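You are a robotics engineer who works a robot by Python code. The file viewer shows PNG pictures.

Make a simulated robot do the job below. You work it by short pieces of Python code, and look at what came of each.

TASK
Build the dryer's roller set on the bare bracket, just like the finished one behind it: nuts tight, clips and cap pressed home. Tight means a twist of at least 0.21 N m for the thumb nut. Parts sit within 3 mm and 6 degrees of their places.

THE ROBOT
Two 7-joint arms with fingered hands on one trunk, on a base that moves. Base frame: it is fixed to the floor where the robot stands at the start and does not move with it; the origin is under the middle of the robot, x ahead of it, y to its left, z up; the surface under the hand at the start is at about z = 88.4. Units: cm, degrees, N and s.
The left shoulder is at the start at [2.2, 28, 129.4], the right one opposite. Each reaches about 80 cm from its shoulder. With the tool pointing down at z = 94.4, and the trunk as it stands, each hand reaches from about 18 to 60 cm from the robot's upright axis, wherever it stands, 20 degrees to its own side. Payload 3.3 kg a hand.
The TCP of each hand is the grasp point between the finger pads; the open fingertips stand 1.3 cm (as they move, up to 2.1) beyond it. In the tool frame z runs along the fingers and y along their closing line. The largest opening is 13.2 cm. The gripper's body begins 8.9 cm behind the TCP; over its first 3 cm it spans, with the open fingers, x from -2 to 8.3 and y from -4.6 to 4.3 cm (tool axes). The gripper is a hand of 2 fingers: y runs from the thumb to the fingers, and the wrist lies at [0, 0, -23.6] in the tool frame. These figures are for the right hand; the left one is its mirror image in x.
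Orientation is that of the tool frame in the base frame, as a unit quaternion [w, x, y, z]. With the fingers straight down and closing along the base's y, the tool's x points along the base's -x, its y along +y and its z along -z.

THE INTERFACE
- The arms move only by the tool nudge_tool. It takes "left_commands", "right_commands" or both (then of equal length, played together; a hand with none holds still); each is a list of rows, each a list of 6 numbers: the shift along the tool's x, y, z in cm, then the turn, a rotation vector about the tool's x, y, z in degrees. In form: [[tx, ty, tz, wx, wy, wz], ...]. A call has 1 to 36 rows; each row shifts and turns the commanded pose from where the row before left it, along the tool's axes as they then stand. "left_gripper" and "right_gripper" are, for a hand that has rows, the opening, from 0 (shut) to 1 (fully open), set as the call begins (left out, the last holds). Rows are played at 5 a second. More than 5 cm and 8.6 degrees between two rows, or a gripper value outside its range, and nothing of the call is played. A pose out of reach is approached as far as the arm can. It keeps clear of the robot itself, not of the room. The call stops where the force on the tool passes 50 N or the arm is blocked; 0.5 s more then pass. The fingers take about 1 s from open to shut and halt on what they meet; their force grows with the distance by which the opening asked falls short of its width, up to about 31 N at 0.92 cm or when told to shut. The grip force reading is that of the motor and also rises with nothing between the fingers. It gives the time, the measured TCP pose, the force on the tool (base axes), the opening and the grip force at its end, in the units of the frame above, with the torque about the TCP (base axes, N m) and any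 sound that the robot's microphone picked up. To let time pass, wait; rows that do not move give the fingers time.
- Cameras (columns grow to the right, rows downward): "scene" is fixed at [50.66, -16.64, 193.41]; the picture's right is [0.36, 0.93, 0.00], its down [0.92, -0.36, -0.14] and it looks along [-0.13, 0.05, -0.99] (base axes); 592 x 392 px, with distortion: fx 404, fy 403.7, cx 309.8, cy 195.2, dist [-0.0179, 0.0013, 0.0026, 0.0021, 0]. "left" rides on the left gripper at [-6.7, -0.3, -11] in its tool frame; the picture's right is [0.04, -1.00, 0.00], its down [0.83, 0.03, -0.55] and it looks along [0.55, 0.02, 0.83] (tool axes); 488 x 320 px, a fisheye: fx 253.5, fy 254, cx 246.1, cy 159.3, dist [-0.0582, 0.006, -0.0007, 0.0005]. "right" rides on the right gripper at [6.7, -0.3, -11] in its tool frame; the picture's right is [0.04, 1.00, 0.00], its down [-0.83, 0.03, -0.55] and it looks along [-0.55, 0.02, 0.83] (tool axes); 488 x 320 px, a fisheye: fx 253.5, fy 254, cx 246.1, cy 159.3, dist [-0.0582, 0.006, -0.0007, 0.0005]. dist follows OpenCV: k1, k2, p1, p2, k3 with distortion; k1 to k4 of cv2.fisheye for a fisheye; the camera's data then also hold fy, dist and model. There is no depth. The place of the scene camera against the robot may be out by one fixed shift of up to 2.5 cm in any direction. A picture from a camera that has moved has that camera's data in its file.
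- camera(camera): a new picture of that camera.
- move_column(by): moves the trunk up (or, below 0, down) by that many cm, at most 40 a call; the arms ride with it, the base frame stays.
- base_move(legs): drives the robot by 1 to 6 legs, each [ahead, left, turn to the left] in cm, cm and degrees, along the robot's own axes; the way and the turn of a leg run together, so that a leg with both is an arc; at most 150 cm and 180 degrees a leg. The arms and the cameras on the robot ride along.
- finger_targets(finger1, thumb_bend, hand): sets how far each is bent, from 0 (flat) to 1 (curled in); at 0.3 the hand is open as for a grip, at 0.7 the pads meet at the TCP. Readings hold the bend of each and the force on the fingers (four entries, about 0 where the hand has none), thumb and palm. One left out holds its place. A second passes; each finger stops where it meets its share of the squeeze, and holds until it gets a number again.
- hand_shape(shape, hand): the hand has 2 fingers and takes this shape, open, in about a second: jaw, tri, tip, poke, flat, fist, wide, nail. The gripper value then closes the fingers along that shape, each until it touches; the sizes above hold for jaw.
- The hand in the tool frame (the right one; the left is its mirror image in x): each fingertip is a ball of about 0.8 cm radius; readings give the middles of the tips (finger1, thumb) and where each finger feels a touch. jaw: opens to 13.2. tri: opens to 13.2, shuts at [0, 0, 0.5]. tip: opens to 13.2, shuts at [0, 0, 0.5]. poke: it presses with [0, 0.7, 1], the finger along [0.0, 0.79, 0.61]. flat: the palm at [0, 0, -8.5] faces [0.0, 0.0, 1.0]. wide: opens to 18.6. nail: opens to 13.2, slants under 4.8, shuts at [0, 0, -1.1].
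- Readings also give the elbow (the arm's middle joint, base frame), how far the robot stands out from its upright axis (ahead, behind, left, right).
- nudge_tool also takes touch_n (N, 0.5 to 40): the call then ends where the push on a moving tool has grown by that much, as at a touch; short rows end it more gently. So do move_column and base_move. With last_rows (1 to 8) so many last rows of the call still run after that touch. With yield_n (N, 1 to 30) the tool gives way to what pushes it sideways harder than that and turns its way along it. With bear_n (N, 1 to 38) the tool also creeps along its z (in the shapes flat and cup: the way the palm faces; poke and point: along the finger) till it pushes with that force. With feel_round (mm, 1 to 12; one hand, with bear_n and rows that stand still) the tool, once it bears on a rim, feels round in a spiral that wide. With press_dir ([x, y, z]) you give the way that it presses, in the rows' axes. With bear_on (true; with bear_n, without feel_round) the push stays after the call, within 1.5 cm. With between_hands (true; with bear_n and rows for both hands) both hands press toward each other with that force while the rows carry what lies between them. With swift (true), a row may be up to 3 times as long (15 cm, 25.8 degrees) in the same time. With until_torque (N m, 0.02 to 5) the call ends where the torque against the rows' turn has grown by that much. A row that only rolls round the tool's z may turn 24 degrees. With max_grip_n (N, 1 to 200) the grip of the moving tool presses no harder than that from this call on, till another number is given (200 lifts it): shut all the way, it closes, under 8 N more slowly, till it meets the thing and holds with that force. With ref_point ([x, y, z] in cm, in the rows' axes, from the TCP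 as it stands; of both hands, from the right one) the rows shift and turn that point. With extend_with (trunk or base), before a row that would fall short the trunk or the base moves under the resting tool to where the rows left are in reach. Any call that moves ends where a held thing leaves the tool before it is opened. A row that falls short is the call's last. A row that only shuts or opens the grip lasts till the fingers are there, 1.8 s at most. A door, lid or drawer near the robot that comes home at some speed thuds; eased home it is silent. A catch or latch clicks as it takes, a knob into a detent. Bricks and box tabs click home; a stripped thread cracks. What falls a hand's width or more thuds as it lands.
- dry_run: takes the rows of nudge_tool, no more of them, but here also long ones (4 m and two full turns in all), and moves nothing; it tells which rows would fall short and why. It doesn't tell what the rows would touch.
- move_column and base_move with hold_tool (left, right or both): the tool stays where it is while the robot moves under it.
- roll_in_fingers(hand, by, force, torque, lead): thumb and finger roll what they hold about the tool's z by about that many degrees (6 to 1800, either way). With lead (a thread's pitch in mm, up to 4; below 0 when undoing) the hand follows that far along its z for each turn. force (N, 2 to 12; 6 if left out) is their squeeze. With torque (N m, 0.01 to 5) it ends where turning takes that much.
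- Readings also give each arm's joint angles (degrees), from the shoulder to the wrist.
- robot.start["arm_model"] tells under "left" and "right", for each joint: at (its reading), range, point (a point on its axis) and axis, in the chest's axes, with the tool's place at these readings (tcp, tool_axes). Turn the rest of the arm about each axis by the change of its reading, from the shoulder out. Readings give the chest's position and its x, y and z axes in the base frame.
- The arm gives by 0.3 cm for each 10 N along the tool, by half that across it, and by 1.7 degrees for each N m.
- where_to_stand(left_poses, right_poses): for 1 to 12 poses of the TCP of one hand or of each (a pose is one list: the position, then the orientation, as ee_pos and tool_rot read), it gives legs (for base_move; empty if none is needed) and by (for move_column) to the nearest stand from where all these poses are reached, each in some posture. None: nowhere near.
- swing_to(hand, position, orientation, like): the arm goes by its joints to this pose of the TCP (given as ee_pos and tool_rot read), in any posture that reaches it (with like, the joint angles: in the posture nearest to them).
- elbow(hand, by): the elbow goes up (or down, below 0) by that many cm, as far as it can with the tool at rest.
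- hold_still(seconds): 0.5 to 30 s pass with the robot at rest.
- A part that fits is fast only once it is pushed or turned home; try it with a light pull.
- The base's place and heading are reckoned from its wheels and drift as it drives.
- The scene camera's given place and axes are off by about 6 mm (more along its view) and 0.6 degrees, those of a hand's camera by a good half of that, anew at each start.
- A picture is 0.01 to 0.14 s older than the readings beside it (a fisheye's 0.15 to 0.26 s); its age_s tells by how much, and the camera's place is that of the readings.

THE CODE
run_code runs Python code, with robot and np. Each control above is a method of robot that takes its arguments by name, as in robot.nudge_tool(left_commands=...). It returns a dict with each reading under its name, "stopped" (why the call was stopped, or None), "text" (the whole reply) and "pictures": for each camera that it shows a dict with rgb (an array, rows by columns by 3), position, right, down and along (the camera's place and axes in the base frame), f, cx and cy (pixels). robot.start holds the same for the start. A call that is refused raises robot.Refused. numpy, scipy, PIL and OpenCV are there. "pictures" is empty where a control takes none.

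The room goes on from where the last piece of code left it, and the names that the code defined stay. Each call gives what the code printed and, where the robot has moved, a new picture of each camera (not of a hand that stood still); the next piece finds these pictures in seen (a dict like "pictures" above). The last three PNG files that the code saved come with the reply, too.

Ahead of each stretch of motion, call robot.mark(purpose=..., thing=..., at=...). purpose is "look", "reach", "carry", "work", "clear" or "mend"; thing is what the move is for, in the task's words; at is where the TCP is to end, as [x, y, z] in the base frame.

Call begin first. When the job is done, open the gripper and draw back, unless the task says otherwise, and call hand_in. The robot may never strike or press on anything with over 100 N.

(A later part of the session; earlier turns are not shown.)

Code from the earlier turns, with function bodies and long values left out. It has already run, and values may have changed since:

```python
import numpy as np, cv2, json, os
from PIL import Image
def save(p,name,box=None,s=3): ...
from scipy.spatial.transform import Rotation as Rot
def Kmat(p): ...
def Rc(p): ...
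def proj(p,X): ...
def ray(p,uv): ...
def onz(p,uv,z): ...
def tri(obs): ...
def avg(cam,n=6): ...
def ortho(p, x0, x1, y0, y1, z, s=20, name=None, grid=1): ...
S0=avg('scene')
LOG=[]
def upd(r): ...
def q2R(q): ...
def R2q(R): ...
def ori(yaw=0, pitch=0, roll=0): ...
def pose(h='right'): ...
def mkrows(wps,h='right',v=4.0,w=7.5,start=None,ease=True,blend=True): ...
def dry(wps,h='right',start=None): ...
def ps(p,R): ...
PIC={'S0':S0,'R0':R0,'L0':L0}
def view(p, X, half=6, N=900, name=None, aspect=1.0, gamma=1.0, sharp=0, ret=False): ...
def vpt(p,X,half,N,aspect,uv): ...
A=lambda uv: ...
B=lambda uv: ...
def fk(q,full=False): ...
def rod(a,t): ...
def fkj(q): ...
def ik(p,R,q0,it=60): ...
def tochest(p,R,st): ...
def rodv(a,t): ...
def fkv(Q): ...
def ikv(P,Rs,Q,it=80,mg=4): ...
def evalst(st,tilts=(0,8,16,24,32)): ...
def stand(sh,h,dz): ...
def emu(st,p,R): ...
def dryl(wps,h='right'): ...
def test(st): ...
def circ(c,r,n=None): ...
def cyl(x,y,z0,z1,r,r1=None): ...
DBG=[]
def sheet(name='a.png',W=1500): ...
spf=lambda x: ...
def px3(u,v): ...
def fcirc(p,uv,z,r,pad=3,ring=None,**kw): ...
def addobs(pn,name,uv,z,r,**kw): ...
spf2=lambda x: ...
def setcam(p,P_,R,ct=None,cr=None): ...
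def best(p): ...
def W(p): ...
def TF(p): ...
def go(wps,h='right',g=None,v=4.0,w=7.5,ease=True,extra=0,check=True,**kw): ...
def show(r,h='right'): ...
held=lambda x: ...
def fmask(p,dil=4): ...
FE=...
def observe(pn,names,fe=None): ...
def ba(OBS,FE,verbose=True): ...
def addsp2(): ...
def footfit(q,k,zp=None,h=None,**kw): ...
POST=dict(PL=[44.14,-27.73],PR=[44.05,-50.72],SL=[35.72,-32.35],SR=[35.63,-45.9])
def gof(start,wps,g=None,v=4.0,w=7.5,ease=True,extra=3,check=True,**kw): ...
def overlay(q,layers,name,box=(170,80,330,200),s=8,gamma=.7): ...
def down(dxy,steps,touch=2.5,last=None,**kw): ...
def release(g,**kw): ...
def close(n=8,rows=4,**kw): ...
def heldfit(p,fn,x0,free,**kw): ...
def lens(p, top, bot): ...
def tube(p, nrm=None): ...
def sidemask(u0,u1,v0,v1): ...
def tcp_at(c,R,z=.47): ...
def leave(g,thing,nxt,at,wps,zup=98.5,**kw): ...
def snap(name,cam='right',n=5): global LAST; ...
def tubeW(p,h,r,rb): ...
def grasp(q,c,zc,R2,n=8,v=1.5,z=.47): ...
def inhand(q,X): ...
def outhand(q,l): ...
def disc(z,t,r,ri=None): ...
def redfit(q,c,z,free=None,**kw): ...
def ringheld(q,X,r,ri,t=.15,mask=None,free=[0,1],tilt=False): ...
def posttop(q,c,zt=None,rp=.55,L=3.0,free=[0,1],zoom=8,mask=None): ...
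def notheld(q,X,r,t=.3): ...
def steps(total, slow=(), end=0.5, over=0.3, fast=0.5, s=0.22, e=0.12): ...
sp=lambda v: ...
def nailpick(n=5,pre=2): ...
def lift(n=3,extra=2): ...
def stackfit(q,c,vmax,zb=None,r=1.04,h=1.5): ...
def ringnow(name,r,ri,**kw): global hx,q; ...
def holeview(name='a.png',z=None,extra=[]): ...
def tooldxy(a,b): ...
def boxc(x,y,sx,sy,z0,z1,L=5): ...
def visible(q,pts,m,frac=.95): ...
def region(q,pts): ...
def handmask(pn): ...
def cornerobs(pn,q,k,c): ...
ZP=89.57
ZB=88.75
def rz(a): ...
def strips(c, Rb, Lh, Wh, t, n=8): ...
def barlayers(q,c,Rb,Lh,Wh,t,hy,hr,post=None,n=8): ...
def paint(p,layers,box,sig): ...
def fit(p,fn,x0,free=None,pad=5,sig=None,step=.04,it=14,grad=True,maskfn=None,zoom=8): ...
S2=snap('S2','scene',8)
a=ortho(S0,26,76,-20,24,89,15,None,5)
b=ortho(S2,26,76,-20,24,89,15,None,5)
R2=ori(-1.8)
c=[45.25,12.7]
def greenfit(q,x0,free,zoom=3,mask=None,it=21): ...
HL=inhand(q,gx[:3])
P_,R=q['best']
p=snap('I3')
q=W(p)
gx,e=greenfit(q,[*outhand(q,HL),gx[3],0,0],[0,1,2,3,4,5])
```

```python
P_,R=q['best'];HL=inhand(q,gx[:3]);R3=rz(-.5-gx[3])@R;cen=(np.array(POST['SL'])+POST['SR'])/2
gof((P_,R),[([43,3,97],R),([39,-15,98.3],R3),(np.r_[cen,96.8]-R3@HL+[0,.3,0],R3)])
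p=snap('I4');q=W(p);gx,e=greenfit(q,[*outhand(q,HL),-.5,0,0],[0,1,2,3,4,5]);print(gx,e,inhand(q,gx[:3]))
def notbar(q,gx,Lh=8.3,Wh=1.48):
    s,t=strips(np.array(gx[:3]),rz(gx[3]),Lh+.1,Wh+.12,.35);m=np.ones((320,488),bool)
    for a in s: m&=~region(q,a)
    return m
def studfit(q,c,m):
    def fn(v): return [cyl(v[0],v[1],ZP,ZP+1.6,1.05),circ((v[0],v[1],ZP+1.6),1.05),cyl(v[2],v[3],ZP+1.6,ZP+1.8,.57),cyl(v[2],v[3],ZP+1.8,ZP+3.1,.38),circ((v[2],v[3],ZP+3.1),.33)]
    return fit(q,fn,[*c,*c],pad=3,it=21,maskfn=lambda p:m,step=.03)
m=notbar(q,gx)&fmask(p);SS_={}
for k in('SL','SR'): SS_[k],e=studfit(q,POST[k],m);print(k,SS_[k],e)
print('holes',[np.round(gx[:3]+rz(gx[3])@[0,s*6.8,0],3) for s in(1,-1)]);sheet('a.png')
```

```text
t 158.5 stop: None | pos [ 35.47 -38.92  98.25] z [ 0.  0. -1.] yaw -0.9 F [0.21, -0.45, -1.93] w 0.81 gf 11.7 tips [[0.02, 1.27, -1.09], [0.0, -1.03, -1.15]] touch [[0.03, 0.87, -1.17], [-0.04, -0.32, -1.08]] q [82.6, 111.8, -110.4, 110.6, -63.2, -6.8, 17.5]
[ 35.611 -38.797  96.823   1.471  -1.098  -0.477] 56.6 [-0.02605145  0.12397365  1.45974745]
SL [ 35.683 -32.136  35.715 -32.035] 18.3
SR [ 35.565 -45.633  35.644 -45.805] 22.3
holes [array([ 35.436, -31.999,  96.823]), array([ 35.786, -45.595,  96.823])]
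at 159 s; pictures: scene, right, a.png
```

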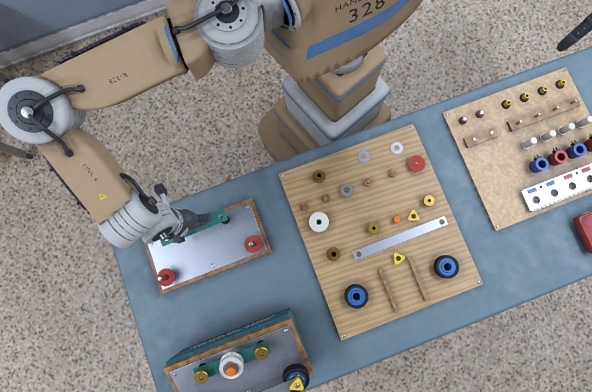

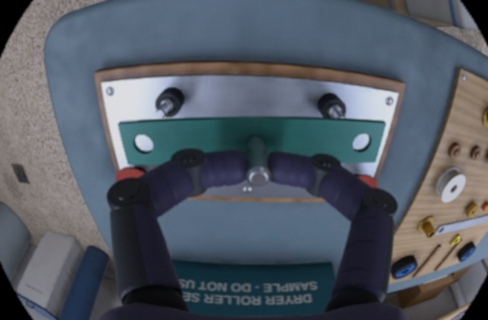

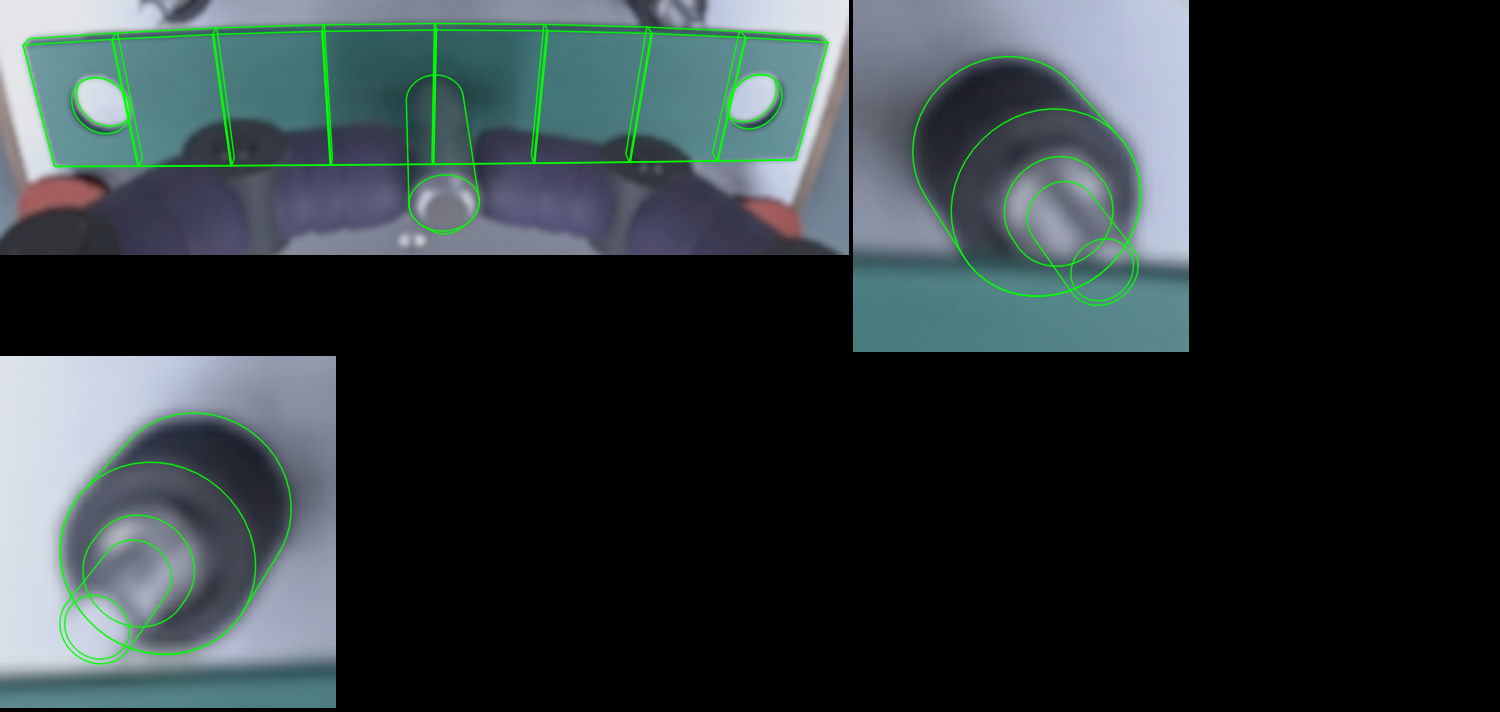

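```python
def movepart(q,Xp,Rp,Xt,Rt,via=None,v=1.5,**kw):
    # move the hand so that the held part at (Xp,Rp) comes to (Xt,Rt)
    P_,R=q['best'];D=Rt@Rp.T;f=lambda X:(np.array(X)+D@(P_-Xp),D@R)
    return gof((P_,R),[f(x) for x in (via or [])]+[f(Xt)],v=v,**kw)
Rbar=lambda v:rz(v[3])@Rot.from_euler('xy',[v[4],v[5]],degrees=True).as_matrix()
HL=inhand(q,gx[:3]);Rp=rz(gx[3])@Rot.from_euler('x',gx[4],degrees=True).as_matrix()
movepart(q,gx[:3],Rp,[35.65,-38.9,92.15],rz(-.42),via=[[35.65,-38.9,94.5]],v=.5,extra=2,touch_n=3)
p=snap('I5');q=W(p);gx,e=greenfit(q,[*outhand(q,HL),-.4,0,0],[0,1,2,3,4,5],zoom=4);print(gx,e,inhand(q,gx[:3]));DBG.clear()
ims=[]
for s in(-1,1):
    h=gx[:3]+Rbar(gx)@[0,s*6.8,0];uv=np.round(proj(q,h)[0]).astype(int)
    ims.append(overlay(q,[circ(h,.66),circ((h[0],h[1],ZP+3.1),.33),circ((h[0],h[1],ZP+1.8),.57)],None,box=(uv[0]-30,uv[1]-35,uv[0]+30,uv[1]+25),s=12))
Image.fromarray(np.hstack(ims)).save('a.png')
```

```text
t 161.3 stop: None | pos [ 35.64 -39.06  93.66] z [-0.001  0.024 -1.   ] yaw -3.0 F [-0.21, 0.31, -1.28] w 0.81 gf 12.0 tips [[0.02, 1.27, -1.09], [0.0, -1.03, -1.15]] touch [[0.09, 0.76, -1.02], [0.03, -0.36, -1.14]] q [81.6, 106.3, -122.4, 103.8, -49.4, -5.4, 17.2]
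[ 35.667 -38.852  92.147  -0.697  -0.121   1.075] 53.8 [-0.0458339   0.14934063  1.50257682]
at 161 s; pictures: scene, right, a.png
```

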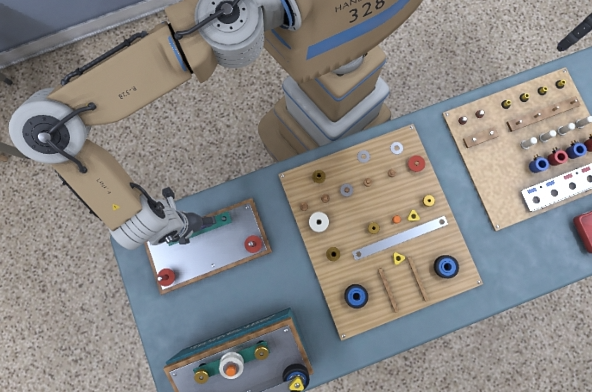

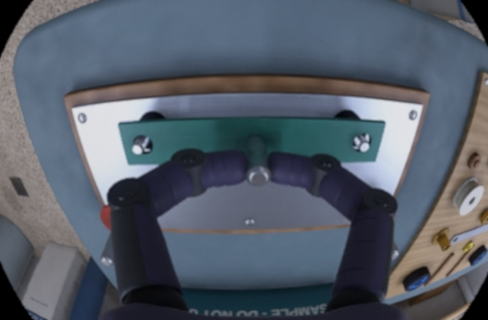

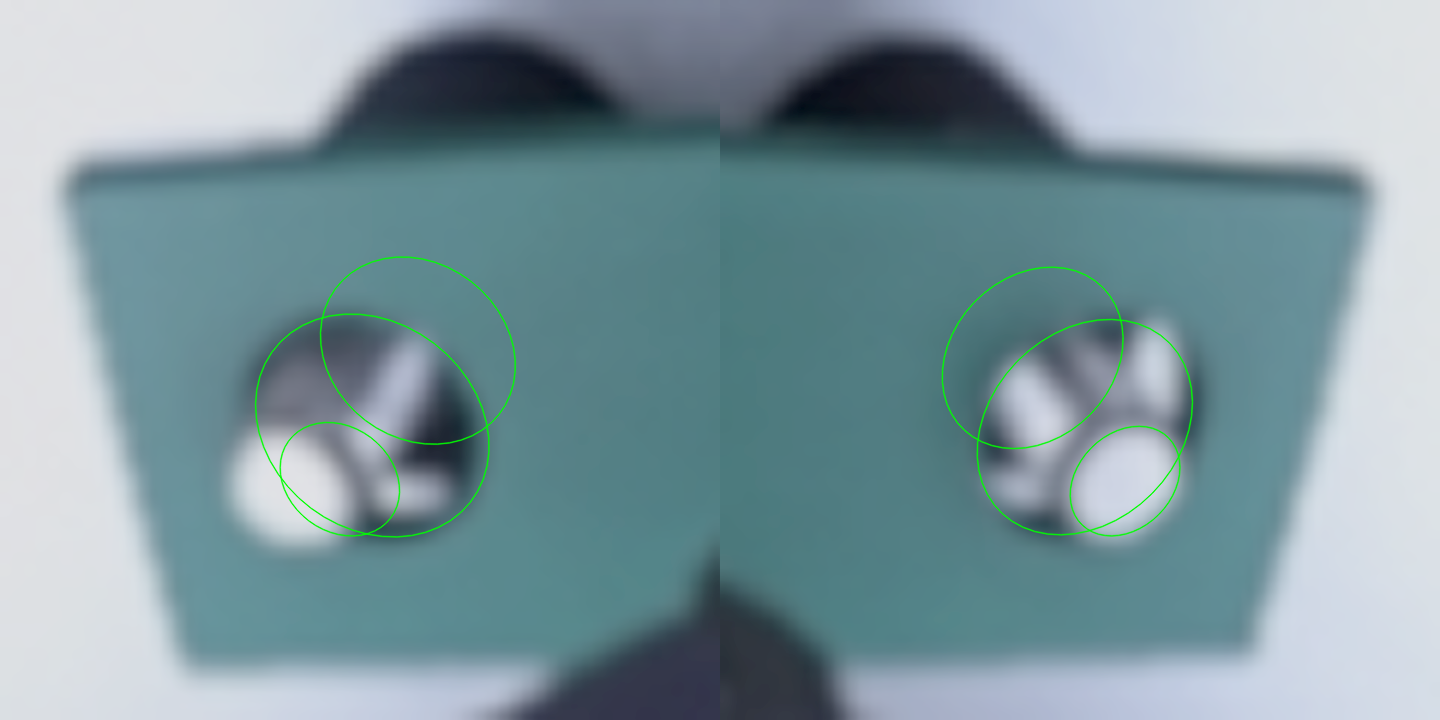

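```python
down([-.05,-.15],[.05]+[.12]*8,touch=3.5)
p=snap('I6');q=W(p);gx,e=greenfit(q,[*outhand(q,HL),-.4,0,0],[0,1,2,3,4,5],zoom=4);print(gx,e,inhand(q,gx[:3]));DBG.clear()
def holes2(gx,hy,hr,extra,name='a.png'):
    ims=[]
    for s in(-1,1):
        h=gx[:3]+Rbar(gx)@[0,s*hy,0];uv=np.clip(np.round(proj(q,h)[0]).astype(int),[30,30],[458,290])
        ims.append(overlay(q,[circ(h,hr)]+[circ((h[0],h[1],z),r) for z,r in extra],None,box=(uv[0]-30,uv[1]-30,uv[0]+30,uv[1]+30),s=12))
    Image.fromarray(np.hstack(ims)).save(name)
holes2(gx,6.8,.66,[(ZP+3.3,.33)])
```

```text
t 163.8 stop: stopped in row 9 (right hand): the force on the tool changed by as much as was asked; the commanded pose now lies on the row's line, as far along as the tool got | pos [ 35.64 -39.17  92.78] z [ 0.001  0.022 -1.   ] yaw -3.1 F [-0.4, 0.8, -0.4] w 0.82 gf 12.2 tips [[0.02, 1.27, -1.09], [0.0, -1.03, -1.15]] touch [[0.1, 0.85, -1.0], [0.01, -0.43, -1.16]] q [81.1, 105.0, -124.4, 102.5, -46.8, -5.0, 17.1]
   > stopped in row 9 (right hand): the force on the tool changed by as much as was asked; the commanded pose now lies on the row's line, as far along as the tool got
[ 35.627 -39.058  91.317  -0.477   0.083   1.34 ] 50.5 [-0.02490644  0.12663306  1.49499544]
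at 164 s; pictures: scene, right, a.png
```

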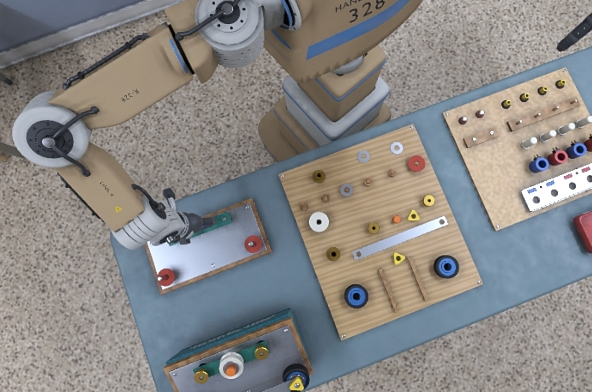

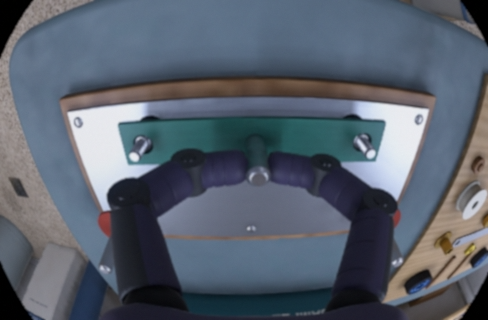

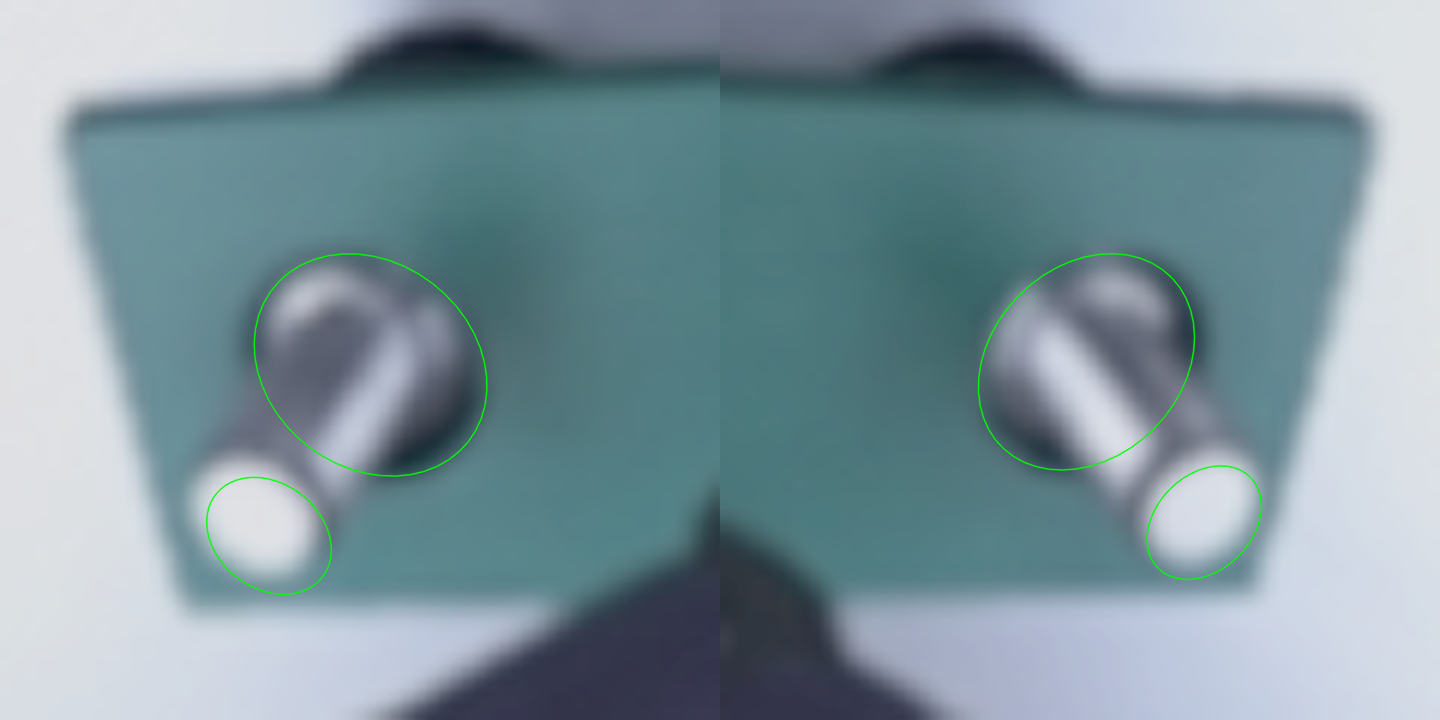

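```python
POST['SL']=[35.65,-32.25];POST['SR']=[35.55,-45.87];POST['ID']=[35.6,-39.06];ZG=91.42;ZS=92.85
R2=ori(20);c=np.array(FE['n1'][:2])
leave(2.4/13.2,'green idler arm','thumb nut',[*c,90.3],[([38,-20,99],ori(5)),([c[0]-2,c[1]-3,97.5],R2),([c[0]-.1,c[1]-.3,96],R2)],zup=97.5,extra=0)
r=upd(robot.hand_shape(shape='tip',hand='right'));show(r)
go([([c[0],c[1],93],R2)],g=4.3/13.2,v=1,extra=4)
p=snap('J1');q=W(p)
def nutL(x,y,zb,h=1.4,hh=.5,r=1.5,rh=.75,n=None): return [cyl(x,y,zb,zb+hh,rh),cyl(x,y,zb+hh,zb+h,r),circ((x,y,zb+h),r-.1),circ((x,y,zb+h),.36)]
x,e=fit(q,lambda v:nutL(v[0],v[1],ZB,v[2],v[3],v[4]),[*c,1.4,.5,1.5],free=[0,1,3,4],pad=3,it=21,maskfn=fmask);print(x,e,q['best'][0]);sheet('b.png')
a=view(PIC['H1'],[50.2,18,89.5],2.6,500,None,1,.8,1);b=view(PIC['D1'],[50.2,18,89.5],2.6,500,None,1,.8,1);c_=view(PIC['R2'],[68,-32.4,103],2.6,500,None,1,.8,1);Image.fromarray(np.hstack([a,b,c_])).save('a.png')
```

```text
t 165.1 stop: None | pos [ 35.67 -39.19  92.8 ] z [-0.001  0.022 -1.   ] yaw -3.1 F [-0.16, 0.24, -0.16] w 2.42 gf 0.2 tips [[0.02, 2.09, -1.1], [-0.05, -2.12, -1.2]] touch None q [81.1, 105.0, -124.4, 102.5, -46.9, -5.0, 17.1]
t 169.1 stop: None | pos [51.38  1.78 95.85] z [ 0.005 -0.003 -1.   ] yaw 20.1 F [-0.8, -0.2, 0.0] w 2.42 gf 0.1 tips [[0.02, 2.09, -1.1], [-0.05, -2.12, -1.2]] touch None q [82.0, 29.7, -105.4, 87.1, -70.2, -6.5, 57.0]
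t 170.0 stop: None | pos [51.4   1.73 95.89] z [ 0.005 -0.003 -1.   ] yaw 20.1 F [-0.1, 0.3, 0.7] w 12.55 gf 0.1 tips [[0.02, 7.23, 0.62], [0.0, -7.39, 0.56]] touch None q [82.1, 29.8, -105.4, 87.2, -70.3, -6.5, 57.0]
t 172.1 stop: None | pos [51.4   2.03 92.94] z [-0.004  0.001 -1.   ] yaw 20.0 F [-0.27, -0.15, 0.06] w 4.21 gf 0.0 tips [[0.01, 2.6, 0.56], [0.03, -3.05, 0.4]] touch None q [78.5, 27.6, -106.5, 81.2, -66.9, -6.7, 53.4]
[51.508  1.973  1.4    0.621  1.5  ] 11.4 [51.42200531  2.0084139  92.98217552]
at 172 s; pictures: scene, right, b.png, a.png
```

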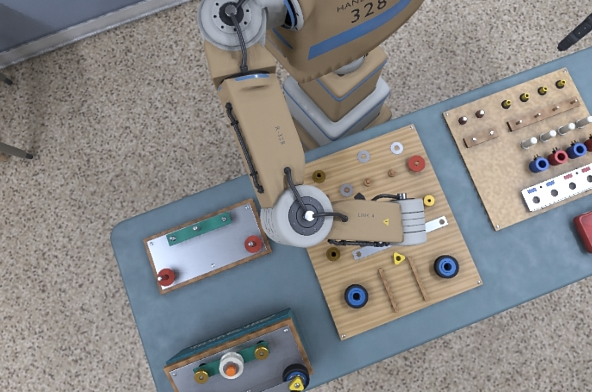

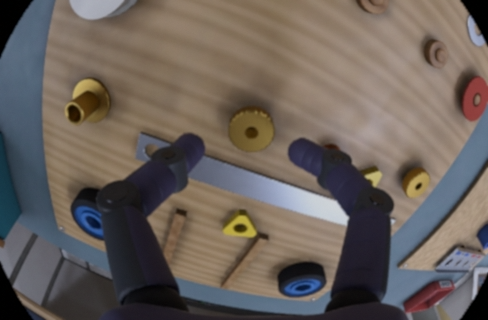

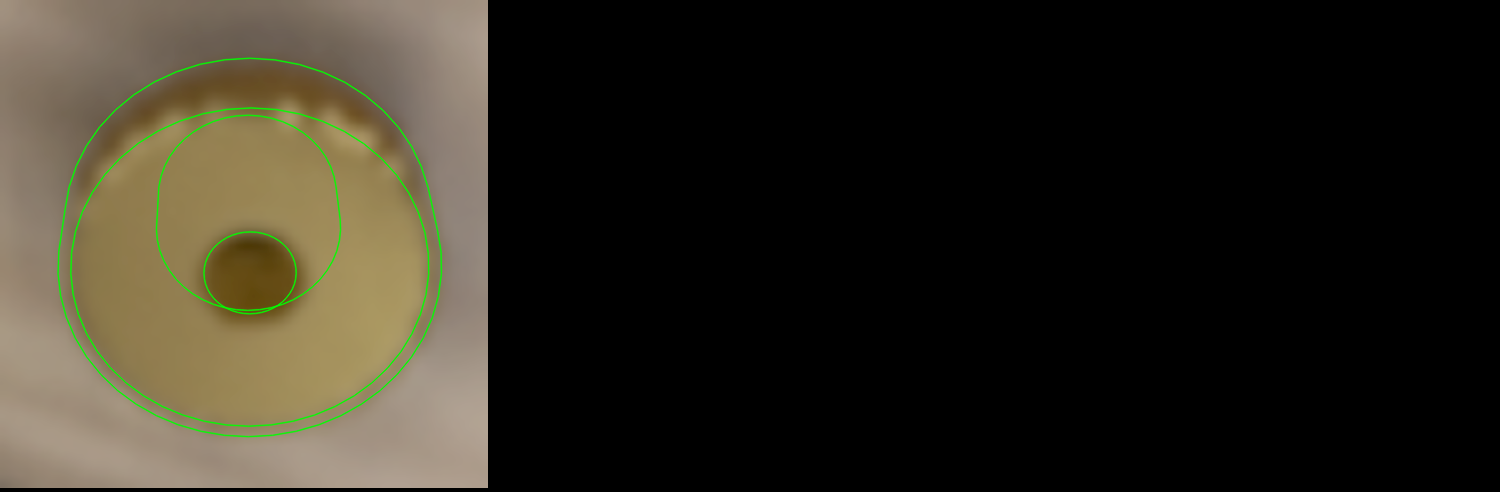

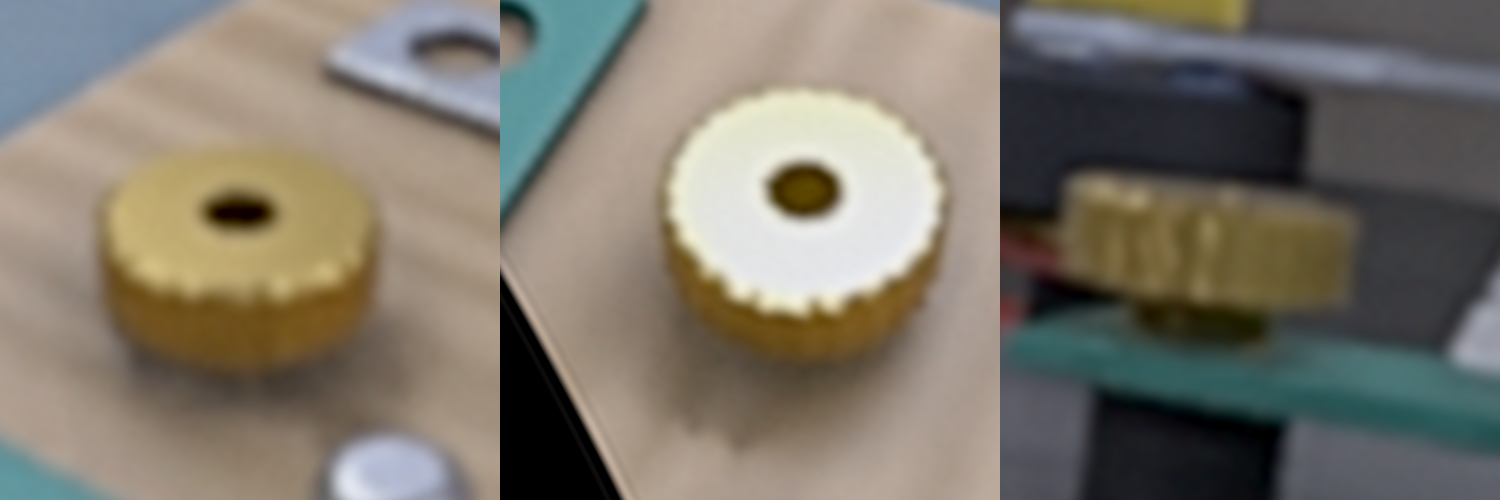

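```python
x,e=fit(q,lambda v:nutL(v[0],v[1],ZB,1.43,.45,v[2]),[x[0],x[1],1.48],pad=3,it=15,maskfn=fmask);print(x,e);DBG.clear()
P_,R=q['best'];grasp(q,x,89.86,R,n=10)
def nutheld(q,X,free=[0,1],n=False):
    def fn(v):
        c=np.array(v[:3]);nn=np.array([v[3],v[4],1]);nn/=np.linalg.norm(nn)
        return [np.vstack([circ(c+nn*.45,1.48,nn),circ(c+nn*1.43,1.48,nn)]),circ(c+nn*1.43,1.38,nn),circ(c+nn*1.43,.38,nn)]
    return fit(q,fn,[*X,0,0],free=free+([3,4] if n else []),pad=3,it=15,maskfn=sidemask(231,277,130,172),step=[.03,.03,.03,.02,.02])
p=snap('J2');q=W(p);hx,e=nutheld(q,[x[0],x[1],ZB]);HL=inhand(q,hx[:3]);print(hx,e,HL)
robot.mark(purpose='carry',thing='thumb nut',at=[35.65,-32.25,94.2])
P_,R=q['best'];R3=ori(0)
gof((P_,R),[(P_+[0,0,3.5],R),([40,-15,98.5],ori(10)),([37,-27,98.5],R3),(np.r_[POST['SL'],95.9]-R3@HL+[0.1,.3,0],R3)])
p=snap('J3');q=W(p);hx,e=nutheld(q,outhand(q,HL),n=True);print('part',hx,e,outhand(q,HL))
def studtip(q,c,m,zs=None):
    zs=ZS if zs is None else zs
    def fn(v): return [circ((v[2],v[3],ZG),.66),cyl(v[0],v[1],ZG-.1,zs,.39),circ((v[0],v[1],zs),.33)]
    return fit(q,fn,[*c,*c],pad=2,it=21,maskfn=lambda p:m,step=.03,zoom=12)
m=~region(q,cyl(hx[0],hx[1],hx[2]+.4,hx[2]+1.45,1.6))
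x,e=studtip(q,POST['SL'],m);print(x,e,'d',x[:2]-hx[:2]);sheet('b.png');overlay(q,[cyl(hx[0],hx[1],ZG,ZS,.39),circ((hx[0],hx[1],ZS),.33),circ((hx[0],hx[1],ZG),.66)],'a.png',box=(200,80,310,180),s=11);
```

```text
[51.501  1.975  1.482] 11.6
t 173.1 stop: None | pos [51.57  2.05 90.39] z [-0.008  0.001 -1.   ] yaw 20.1 F [-0.9, -0.2, 0.2] w 4.23 gf 0.0 tips [[-0.04, 2.88, 0.57], [0.0, -3.0, 0.46]] touch None q [76.4, 25.7, -109.6, 76.8, -62.4, -6.1, 51.4]
t 174.9 stop: None | pos [51.57  2.04 90.38] z [-0.006  0.001 -1.   ] yaw 20.0 F [-0.21, 0.03, 0.01] w 2.6 gf 9.7 tips [[0.03, 2.12, 0.48], [-0.04, -1.89, 0.33]] touch [[0.13, 1.61, 0.5], [-0.09, -1.35, 0.42]] q [76.4, 25.7, -109.6, 76.8, -62.4, -6.2, 51.4]
[51.636  2.111 88.75   0.     0.   ] 18.2 [-0.09140019  0.09950093  1.64582888]
t 178.6 stop: None | pos [ 35.48 -31.92  97.52] z [ 0.002 -0.006 -1.   ] yaw -0.2 F [-0.01, 0.24, -0.62] w 2.6 gf 9.9 tips [[-0.06, 2.16, 0.41], [-0.04, -1.89, 0.33]] touch [[0.06, 1.7, 0.44], [-0.07, -1.42, 0.38]] q [77.6, 105.1, -109.3, 123.7, -61.5, -14.5, 34.6]
part [ 35.715 -31.816  95.852  -0.046  -0.033] 12.7 [ 35.63741949 -31.86457491  95.85228595]
[ 35.649 -32.203  35.661 -32.263] 23.8 d [-0.066 -0.387]
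at 179 s; pictures: scene, right, b.png, a.png
```

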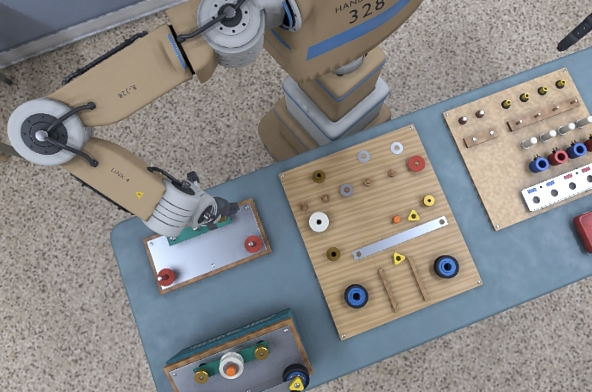

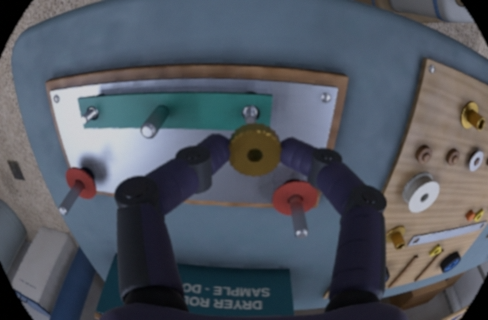

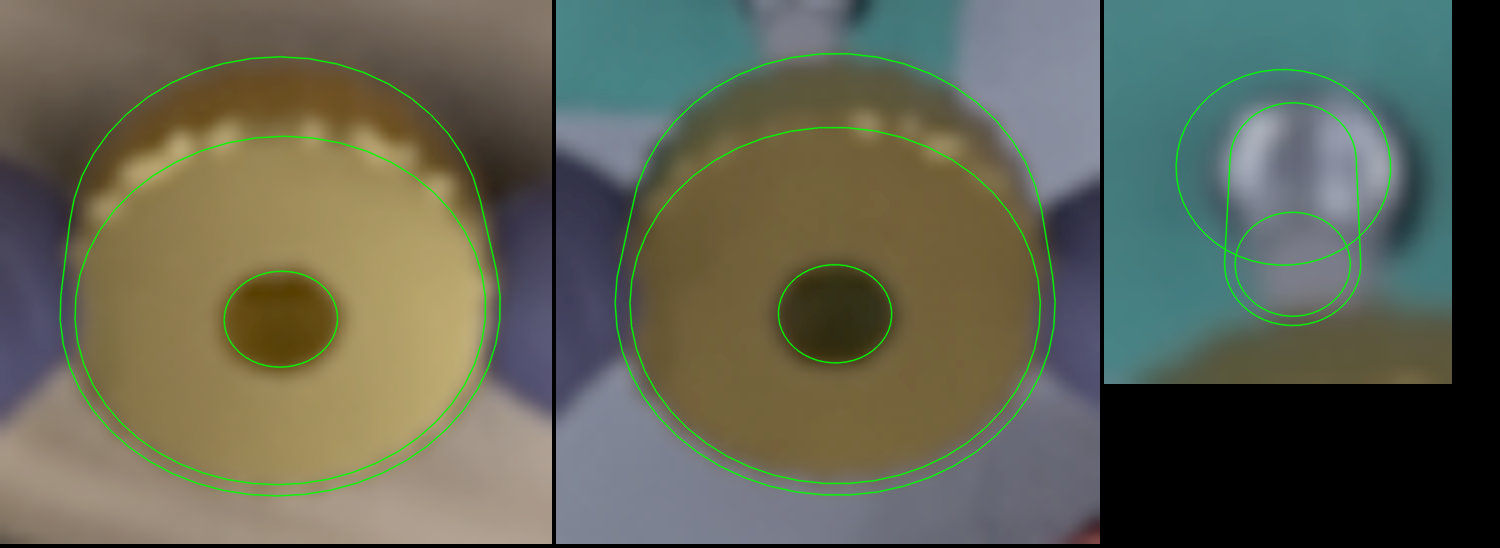

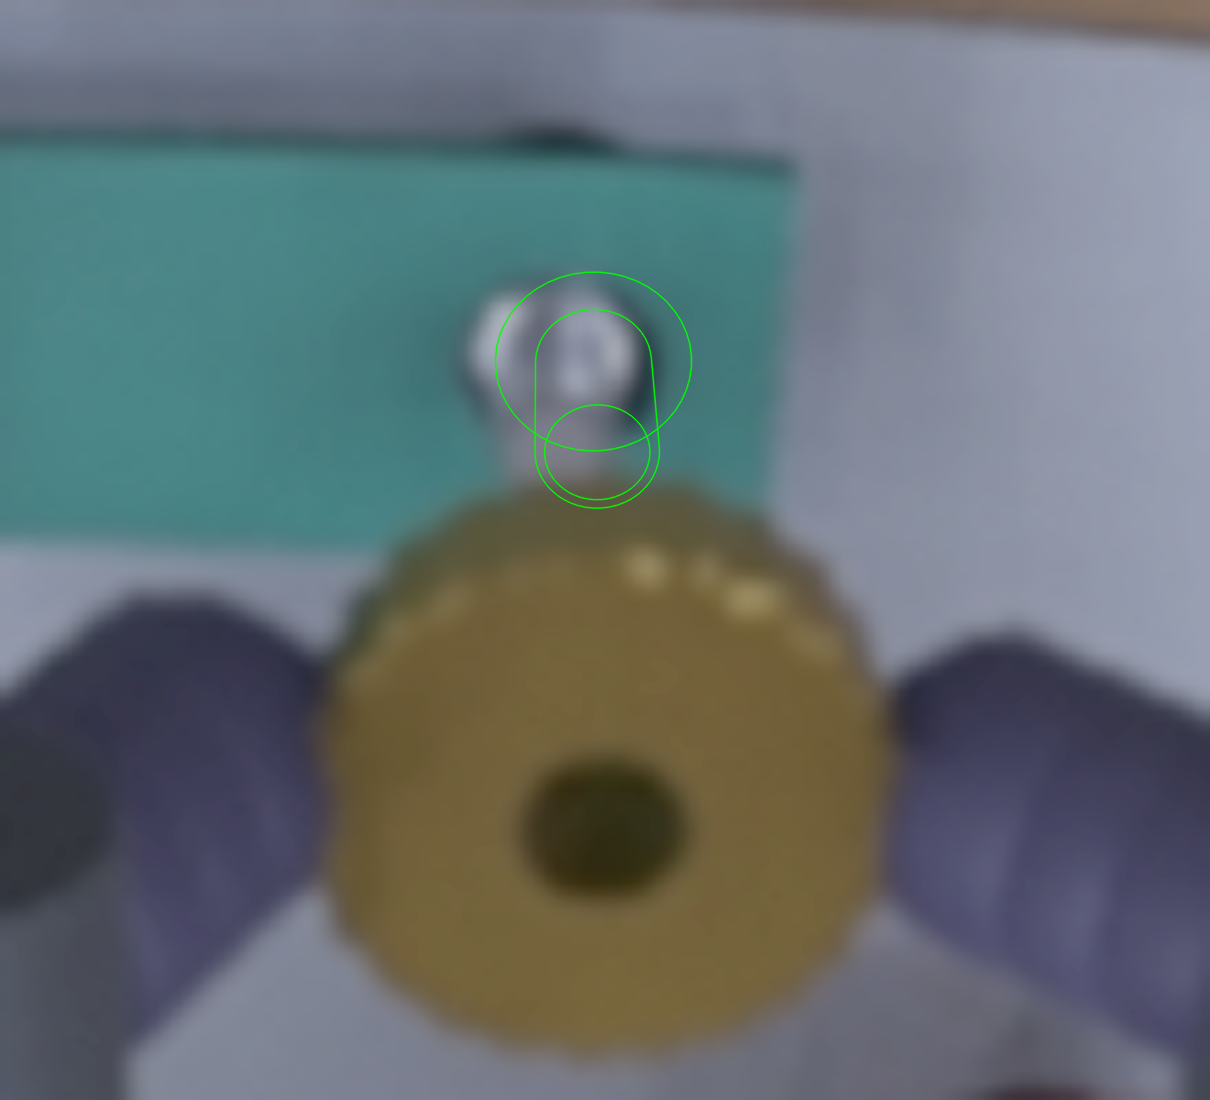

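```python
down([.0,-.25],[.5]*4+[.4,.25]+[.12]*10,touch=2.5)
p=snap('J4');q=W(p);hx,e=nutheld(q,outhand(q,HL),n=True);print('part',hx,e,outhand(q,HL));DBG.clear()
overlay(q,[circ((hx[0],hx[1],ZG),.66)],'a.png',box=(190,90,320,200),s=10);
```

```text
t 181.5 stop: stopped in row 12 (right hand): the force on the tool changed by as much as was asked; the commanded pose now lies on the row's line, as far along as the tool got | pos [ 35.6  -32.27  94.39] z [ 0.004  0.002 -1.   ] yaw -0.2 F [-0.3, -0.9, 0.3] w 2.63 gf 10.3 tips [[-0.06, 2.16, 0.41], [-0.04, -1.89, 0.33]] touch [[0.08, 1.51, 0.37], [-0.13, -1.4, 0.41]] q [74.7, 101.6, -115.5, 118.7, -51.5, -15.5, 31.0]
   > stopped in row 12 (right hand): the force on the tool changed by as much as was asked; the commanded pose now lies on the row's line, as far along as the tool got
part [ 35.84  -32.221  92.727  -0.069  -0.013] 9.4 [ 35.73756293 -32.21421734  92.72652595]
at 182 s; pictures: scene, right, a.png
```

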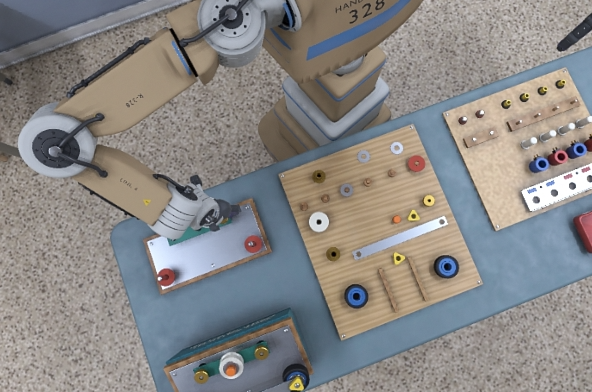

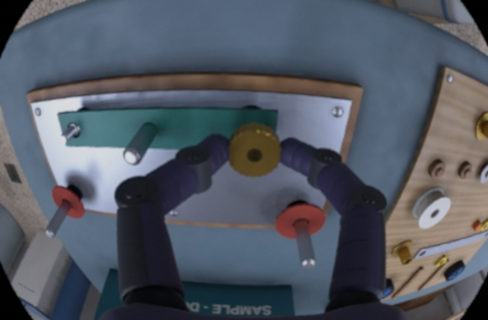

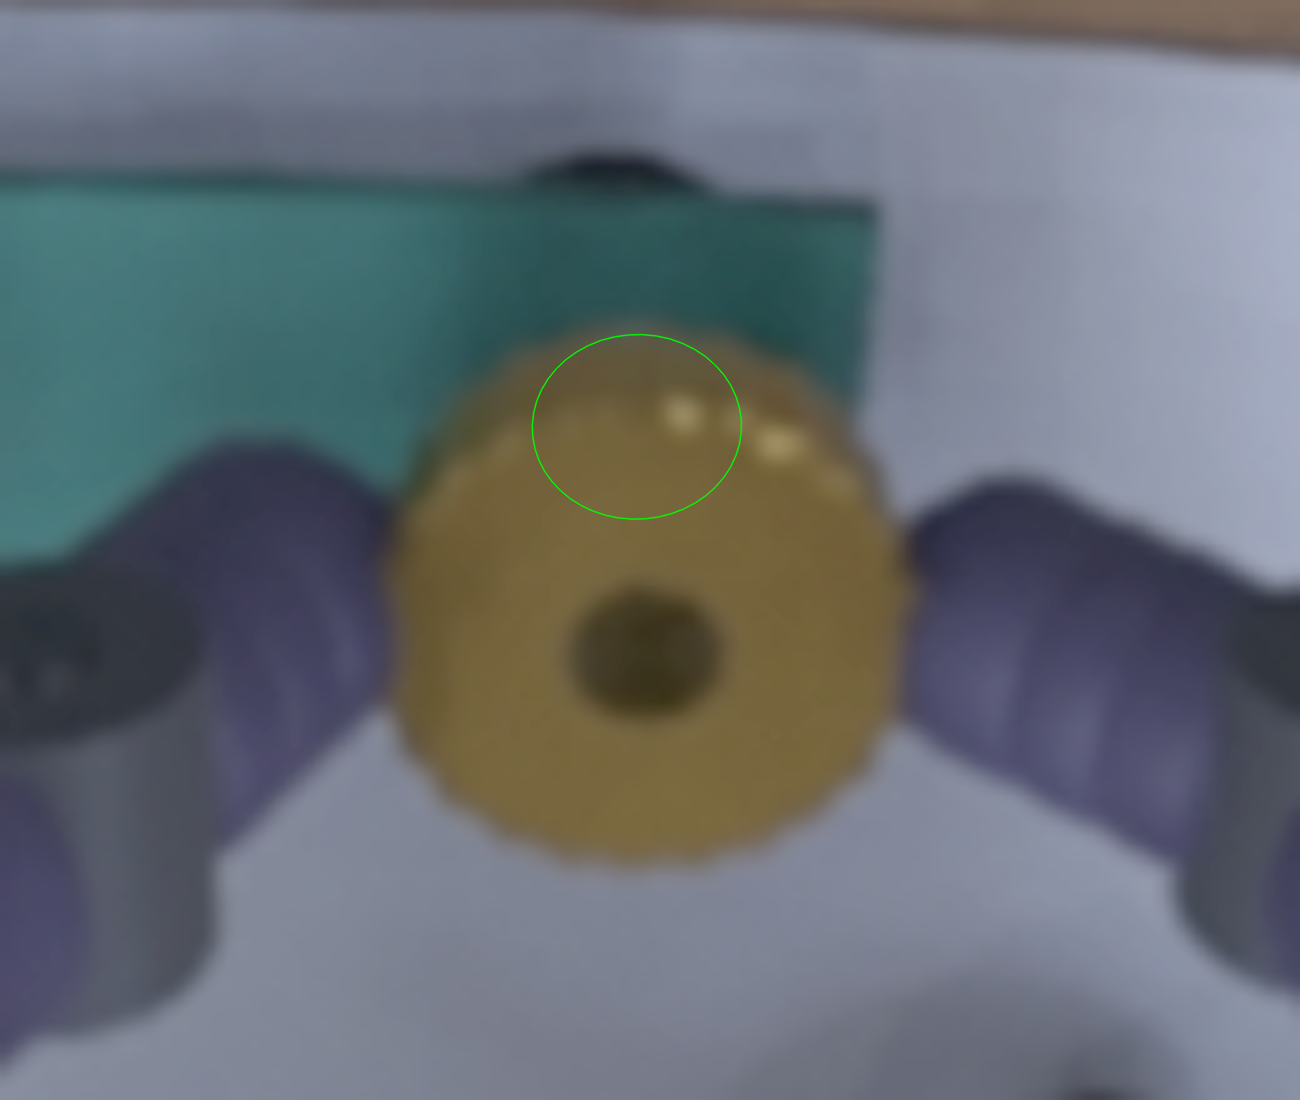

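```python
for pn in('J3','J4'):
    q_=W(PIC[pn]);h_=outhand(q_,HL);m=fmask(PIC[pn])&~region(q_,cyl(h_[0],h_[1],h_[2]+.4,h_[2]+1.45,1.65))
    for k in('SL','SR'): m&=~region(q_,cyl(*POST[k],ZP,ZS,1.15))
    g_,e=greenfit(q_,[*POST['ID'],ZG,-.4,0,0],[0,1,3],mask=m,zoom=3);print(pn,g_,e,'left hole',g_[:3]+rz(g_[3])@[0,6.8,0],'nut',h_)
sheet('a.png')
print(LOG[-1]['right joints allow a turn about the tool\'s z of'])
```

```text
J3 [ 35.708 -38.803  91.42   -1.302   0.      0.   ] 43.4 left hole [ 35.86251117 -32.00475565  91.42      ] nut [ 35.63741949 -31.86457491  95.85228595]
J4 [ 35.717 -39.047  91.42   -0.834   0.      0.   ] 48.7 left hole [ 35.81597762 -32.24772037  91.42      ] nut [ 35.73756293 -32.21421734  92.72652595]
[140.0, -200.0]
at 182 s; pictures: a.png
```

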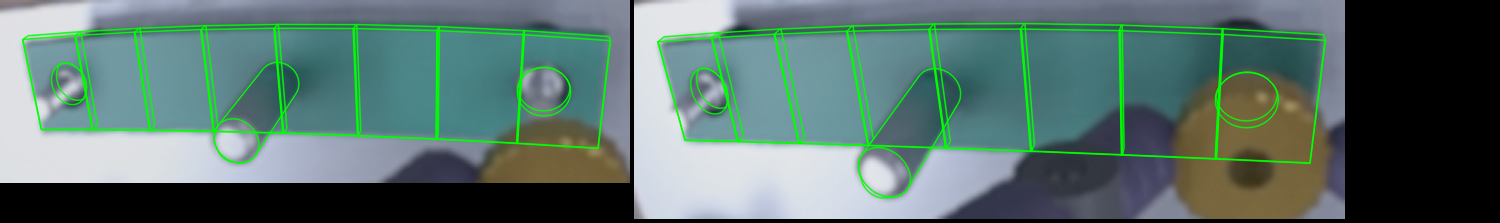

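```python
robot.mark(purpose='work',thing='thumb nut',at=[35.65,-32.3,93])
d=q['best'][1].T@np.array([-.04,-.07,0])
rows=[[d[0],d[1],0,0,0,0],[0,0,0,0,0,10]]+[[0,0,0,0,0,18]]*6+[[0,0,0,0,0,12]]+[[0]*6]*2
r=upd(robot.nudge_tool(right_commands=rows,bear_n=3,ref_point=[float(HL[0]),float(HL[1]),.5]));show(r);print(r['right_wrist_torque'])
p=snap('J5');q=W(p);hx,e=nutheld(q,outhand(q,HL),n=True);print('part',hx,e,outhand(q,HL));DBG.clear()
overlay(q,[],'a.png',box=(190,90,320,200),s=10);
```

```text
t 184.2 stop: None | pos [ 35.51 -32.15  93.46] z [-0.004 -0.002 -1.   ] yaw -130.0 F [-0.75, -1.9, -0.4] w 2.63 gf 9.7 tips [[-0.06, 2.16, 0.41], [-0.04, -1.89, 0.33]] touch [[0.16, 1.54, 0.45], [-0.07, -1.34, 0.49]] q [71.2, 99.7, -114.7, 117.7, -48.9, -15.8, 161.3]
[-0.01, 0.01, -0.05]
part [ 35.474 -32.563  91.892  -0.024   0.092] 27.8 [ 35.47820727 -32.41519794  91.89183806]
at 184 s; pictures: scene, right, a.png
```

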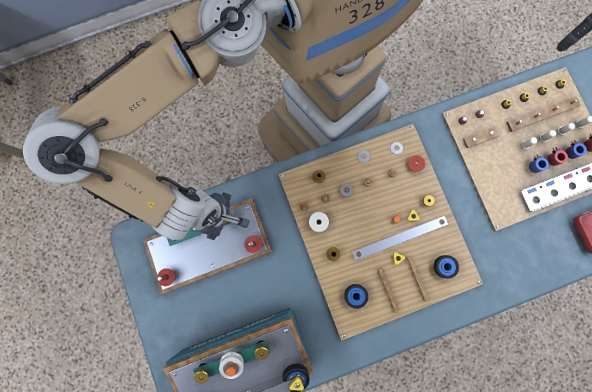

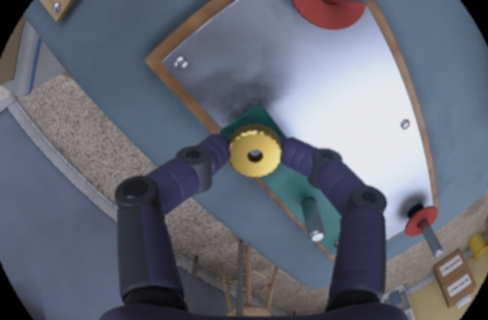

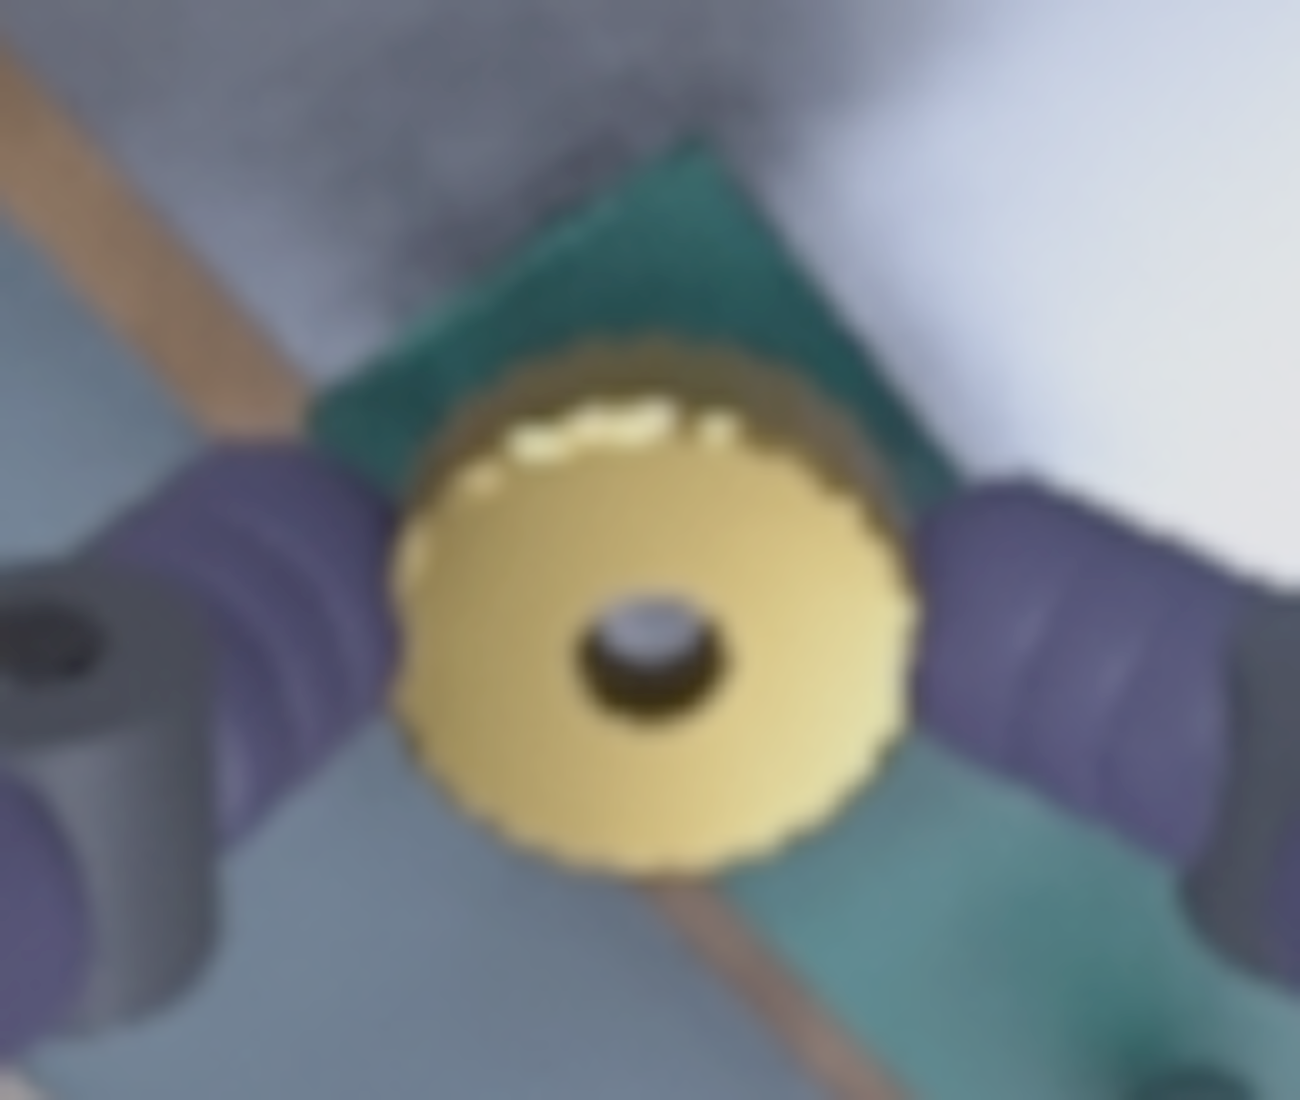

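```python
d=q['best'][1].T@np.array([-.03,-.08,0])
r=upd(robot.nudge_tool(right_commands=[[d[0],d[1],0,0,0,0]]+[[0]*6]*3,bear_n=3));show(r)
p=snap('J6');q=W(p);print(outhand(q,HL));a=overlay(q,[],None,box=(205,105,305,195),s=7)
r=upd(robot.roll_in_fingers(hand='right',by=360,force=6,torque=.15,lead=1.25));show(r);print(r['right_wrist_torque'])
p=snap('J7');q=W(p);b=overlay(q,[],None,box=(205,105,305,195),s=7);Image.fromarray(np.hstack([a,b])).save('a.png')
```

```text
t 185.3 stop: None | pos [ 35.47 -32.09  93.36] z [-0.003  0.001 -1.   ] yaw -129.9 F [-1.49, -0.3, 1.63] w 2.64 gf 9.9 tips [[-0.06, 2.16, 0.41], [-0.04, -1.89, 0.33]] touch [[0.06, 1.54, 0.4], [-0.06, -1.34, 0.33]] q [71.0, 99.6, -114.9, 117.2, -48.4, -15.5, 160.8]
[ 35.53575312 -32.3342013   91.74887109]
t 220.5 stop: None | pos [ 35.47 -32.32  93.48] z [ 0.005  0.004 -1.   ] yaw 49.9 F [-0.17, 0.11, -0.29] w 3.54 gf 0.0 tips [[0.04, 2.64, 0.65], [0.01, -2.7, 0.51]] touch None q [26.7, 99.0, -79.1, 117.7, -38.2, -14.0, -17.2]
   > fingers rolled: 360.0
   > strokes: 4
[0.06, 0.01, 0.02]
at 221 s; pictures: scene, right, a.png
```

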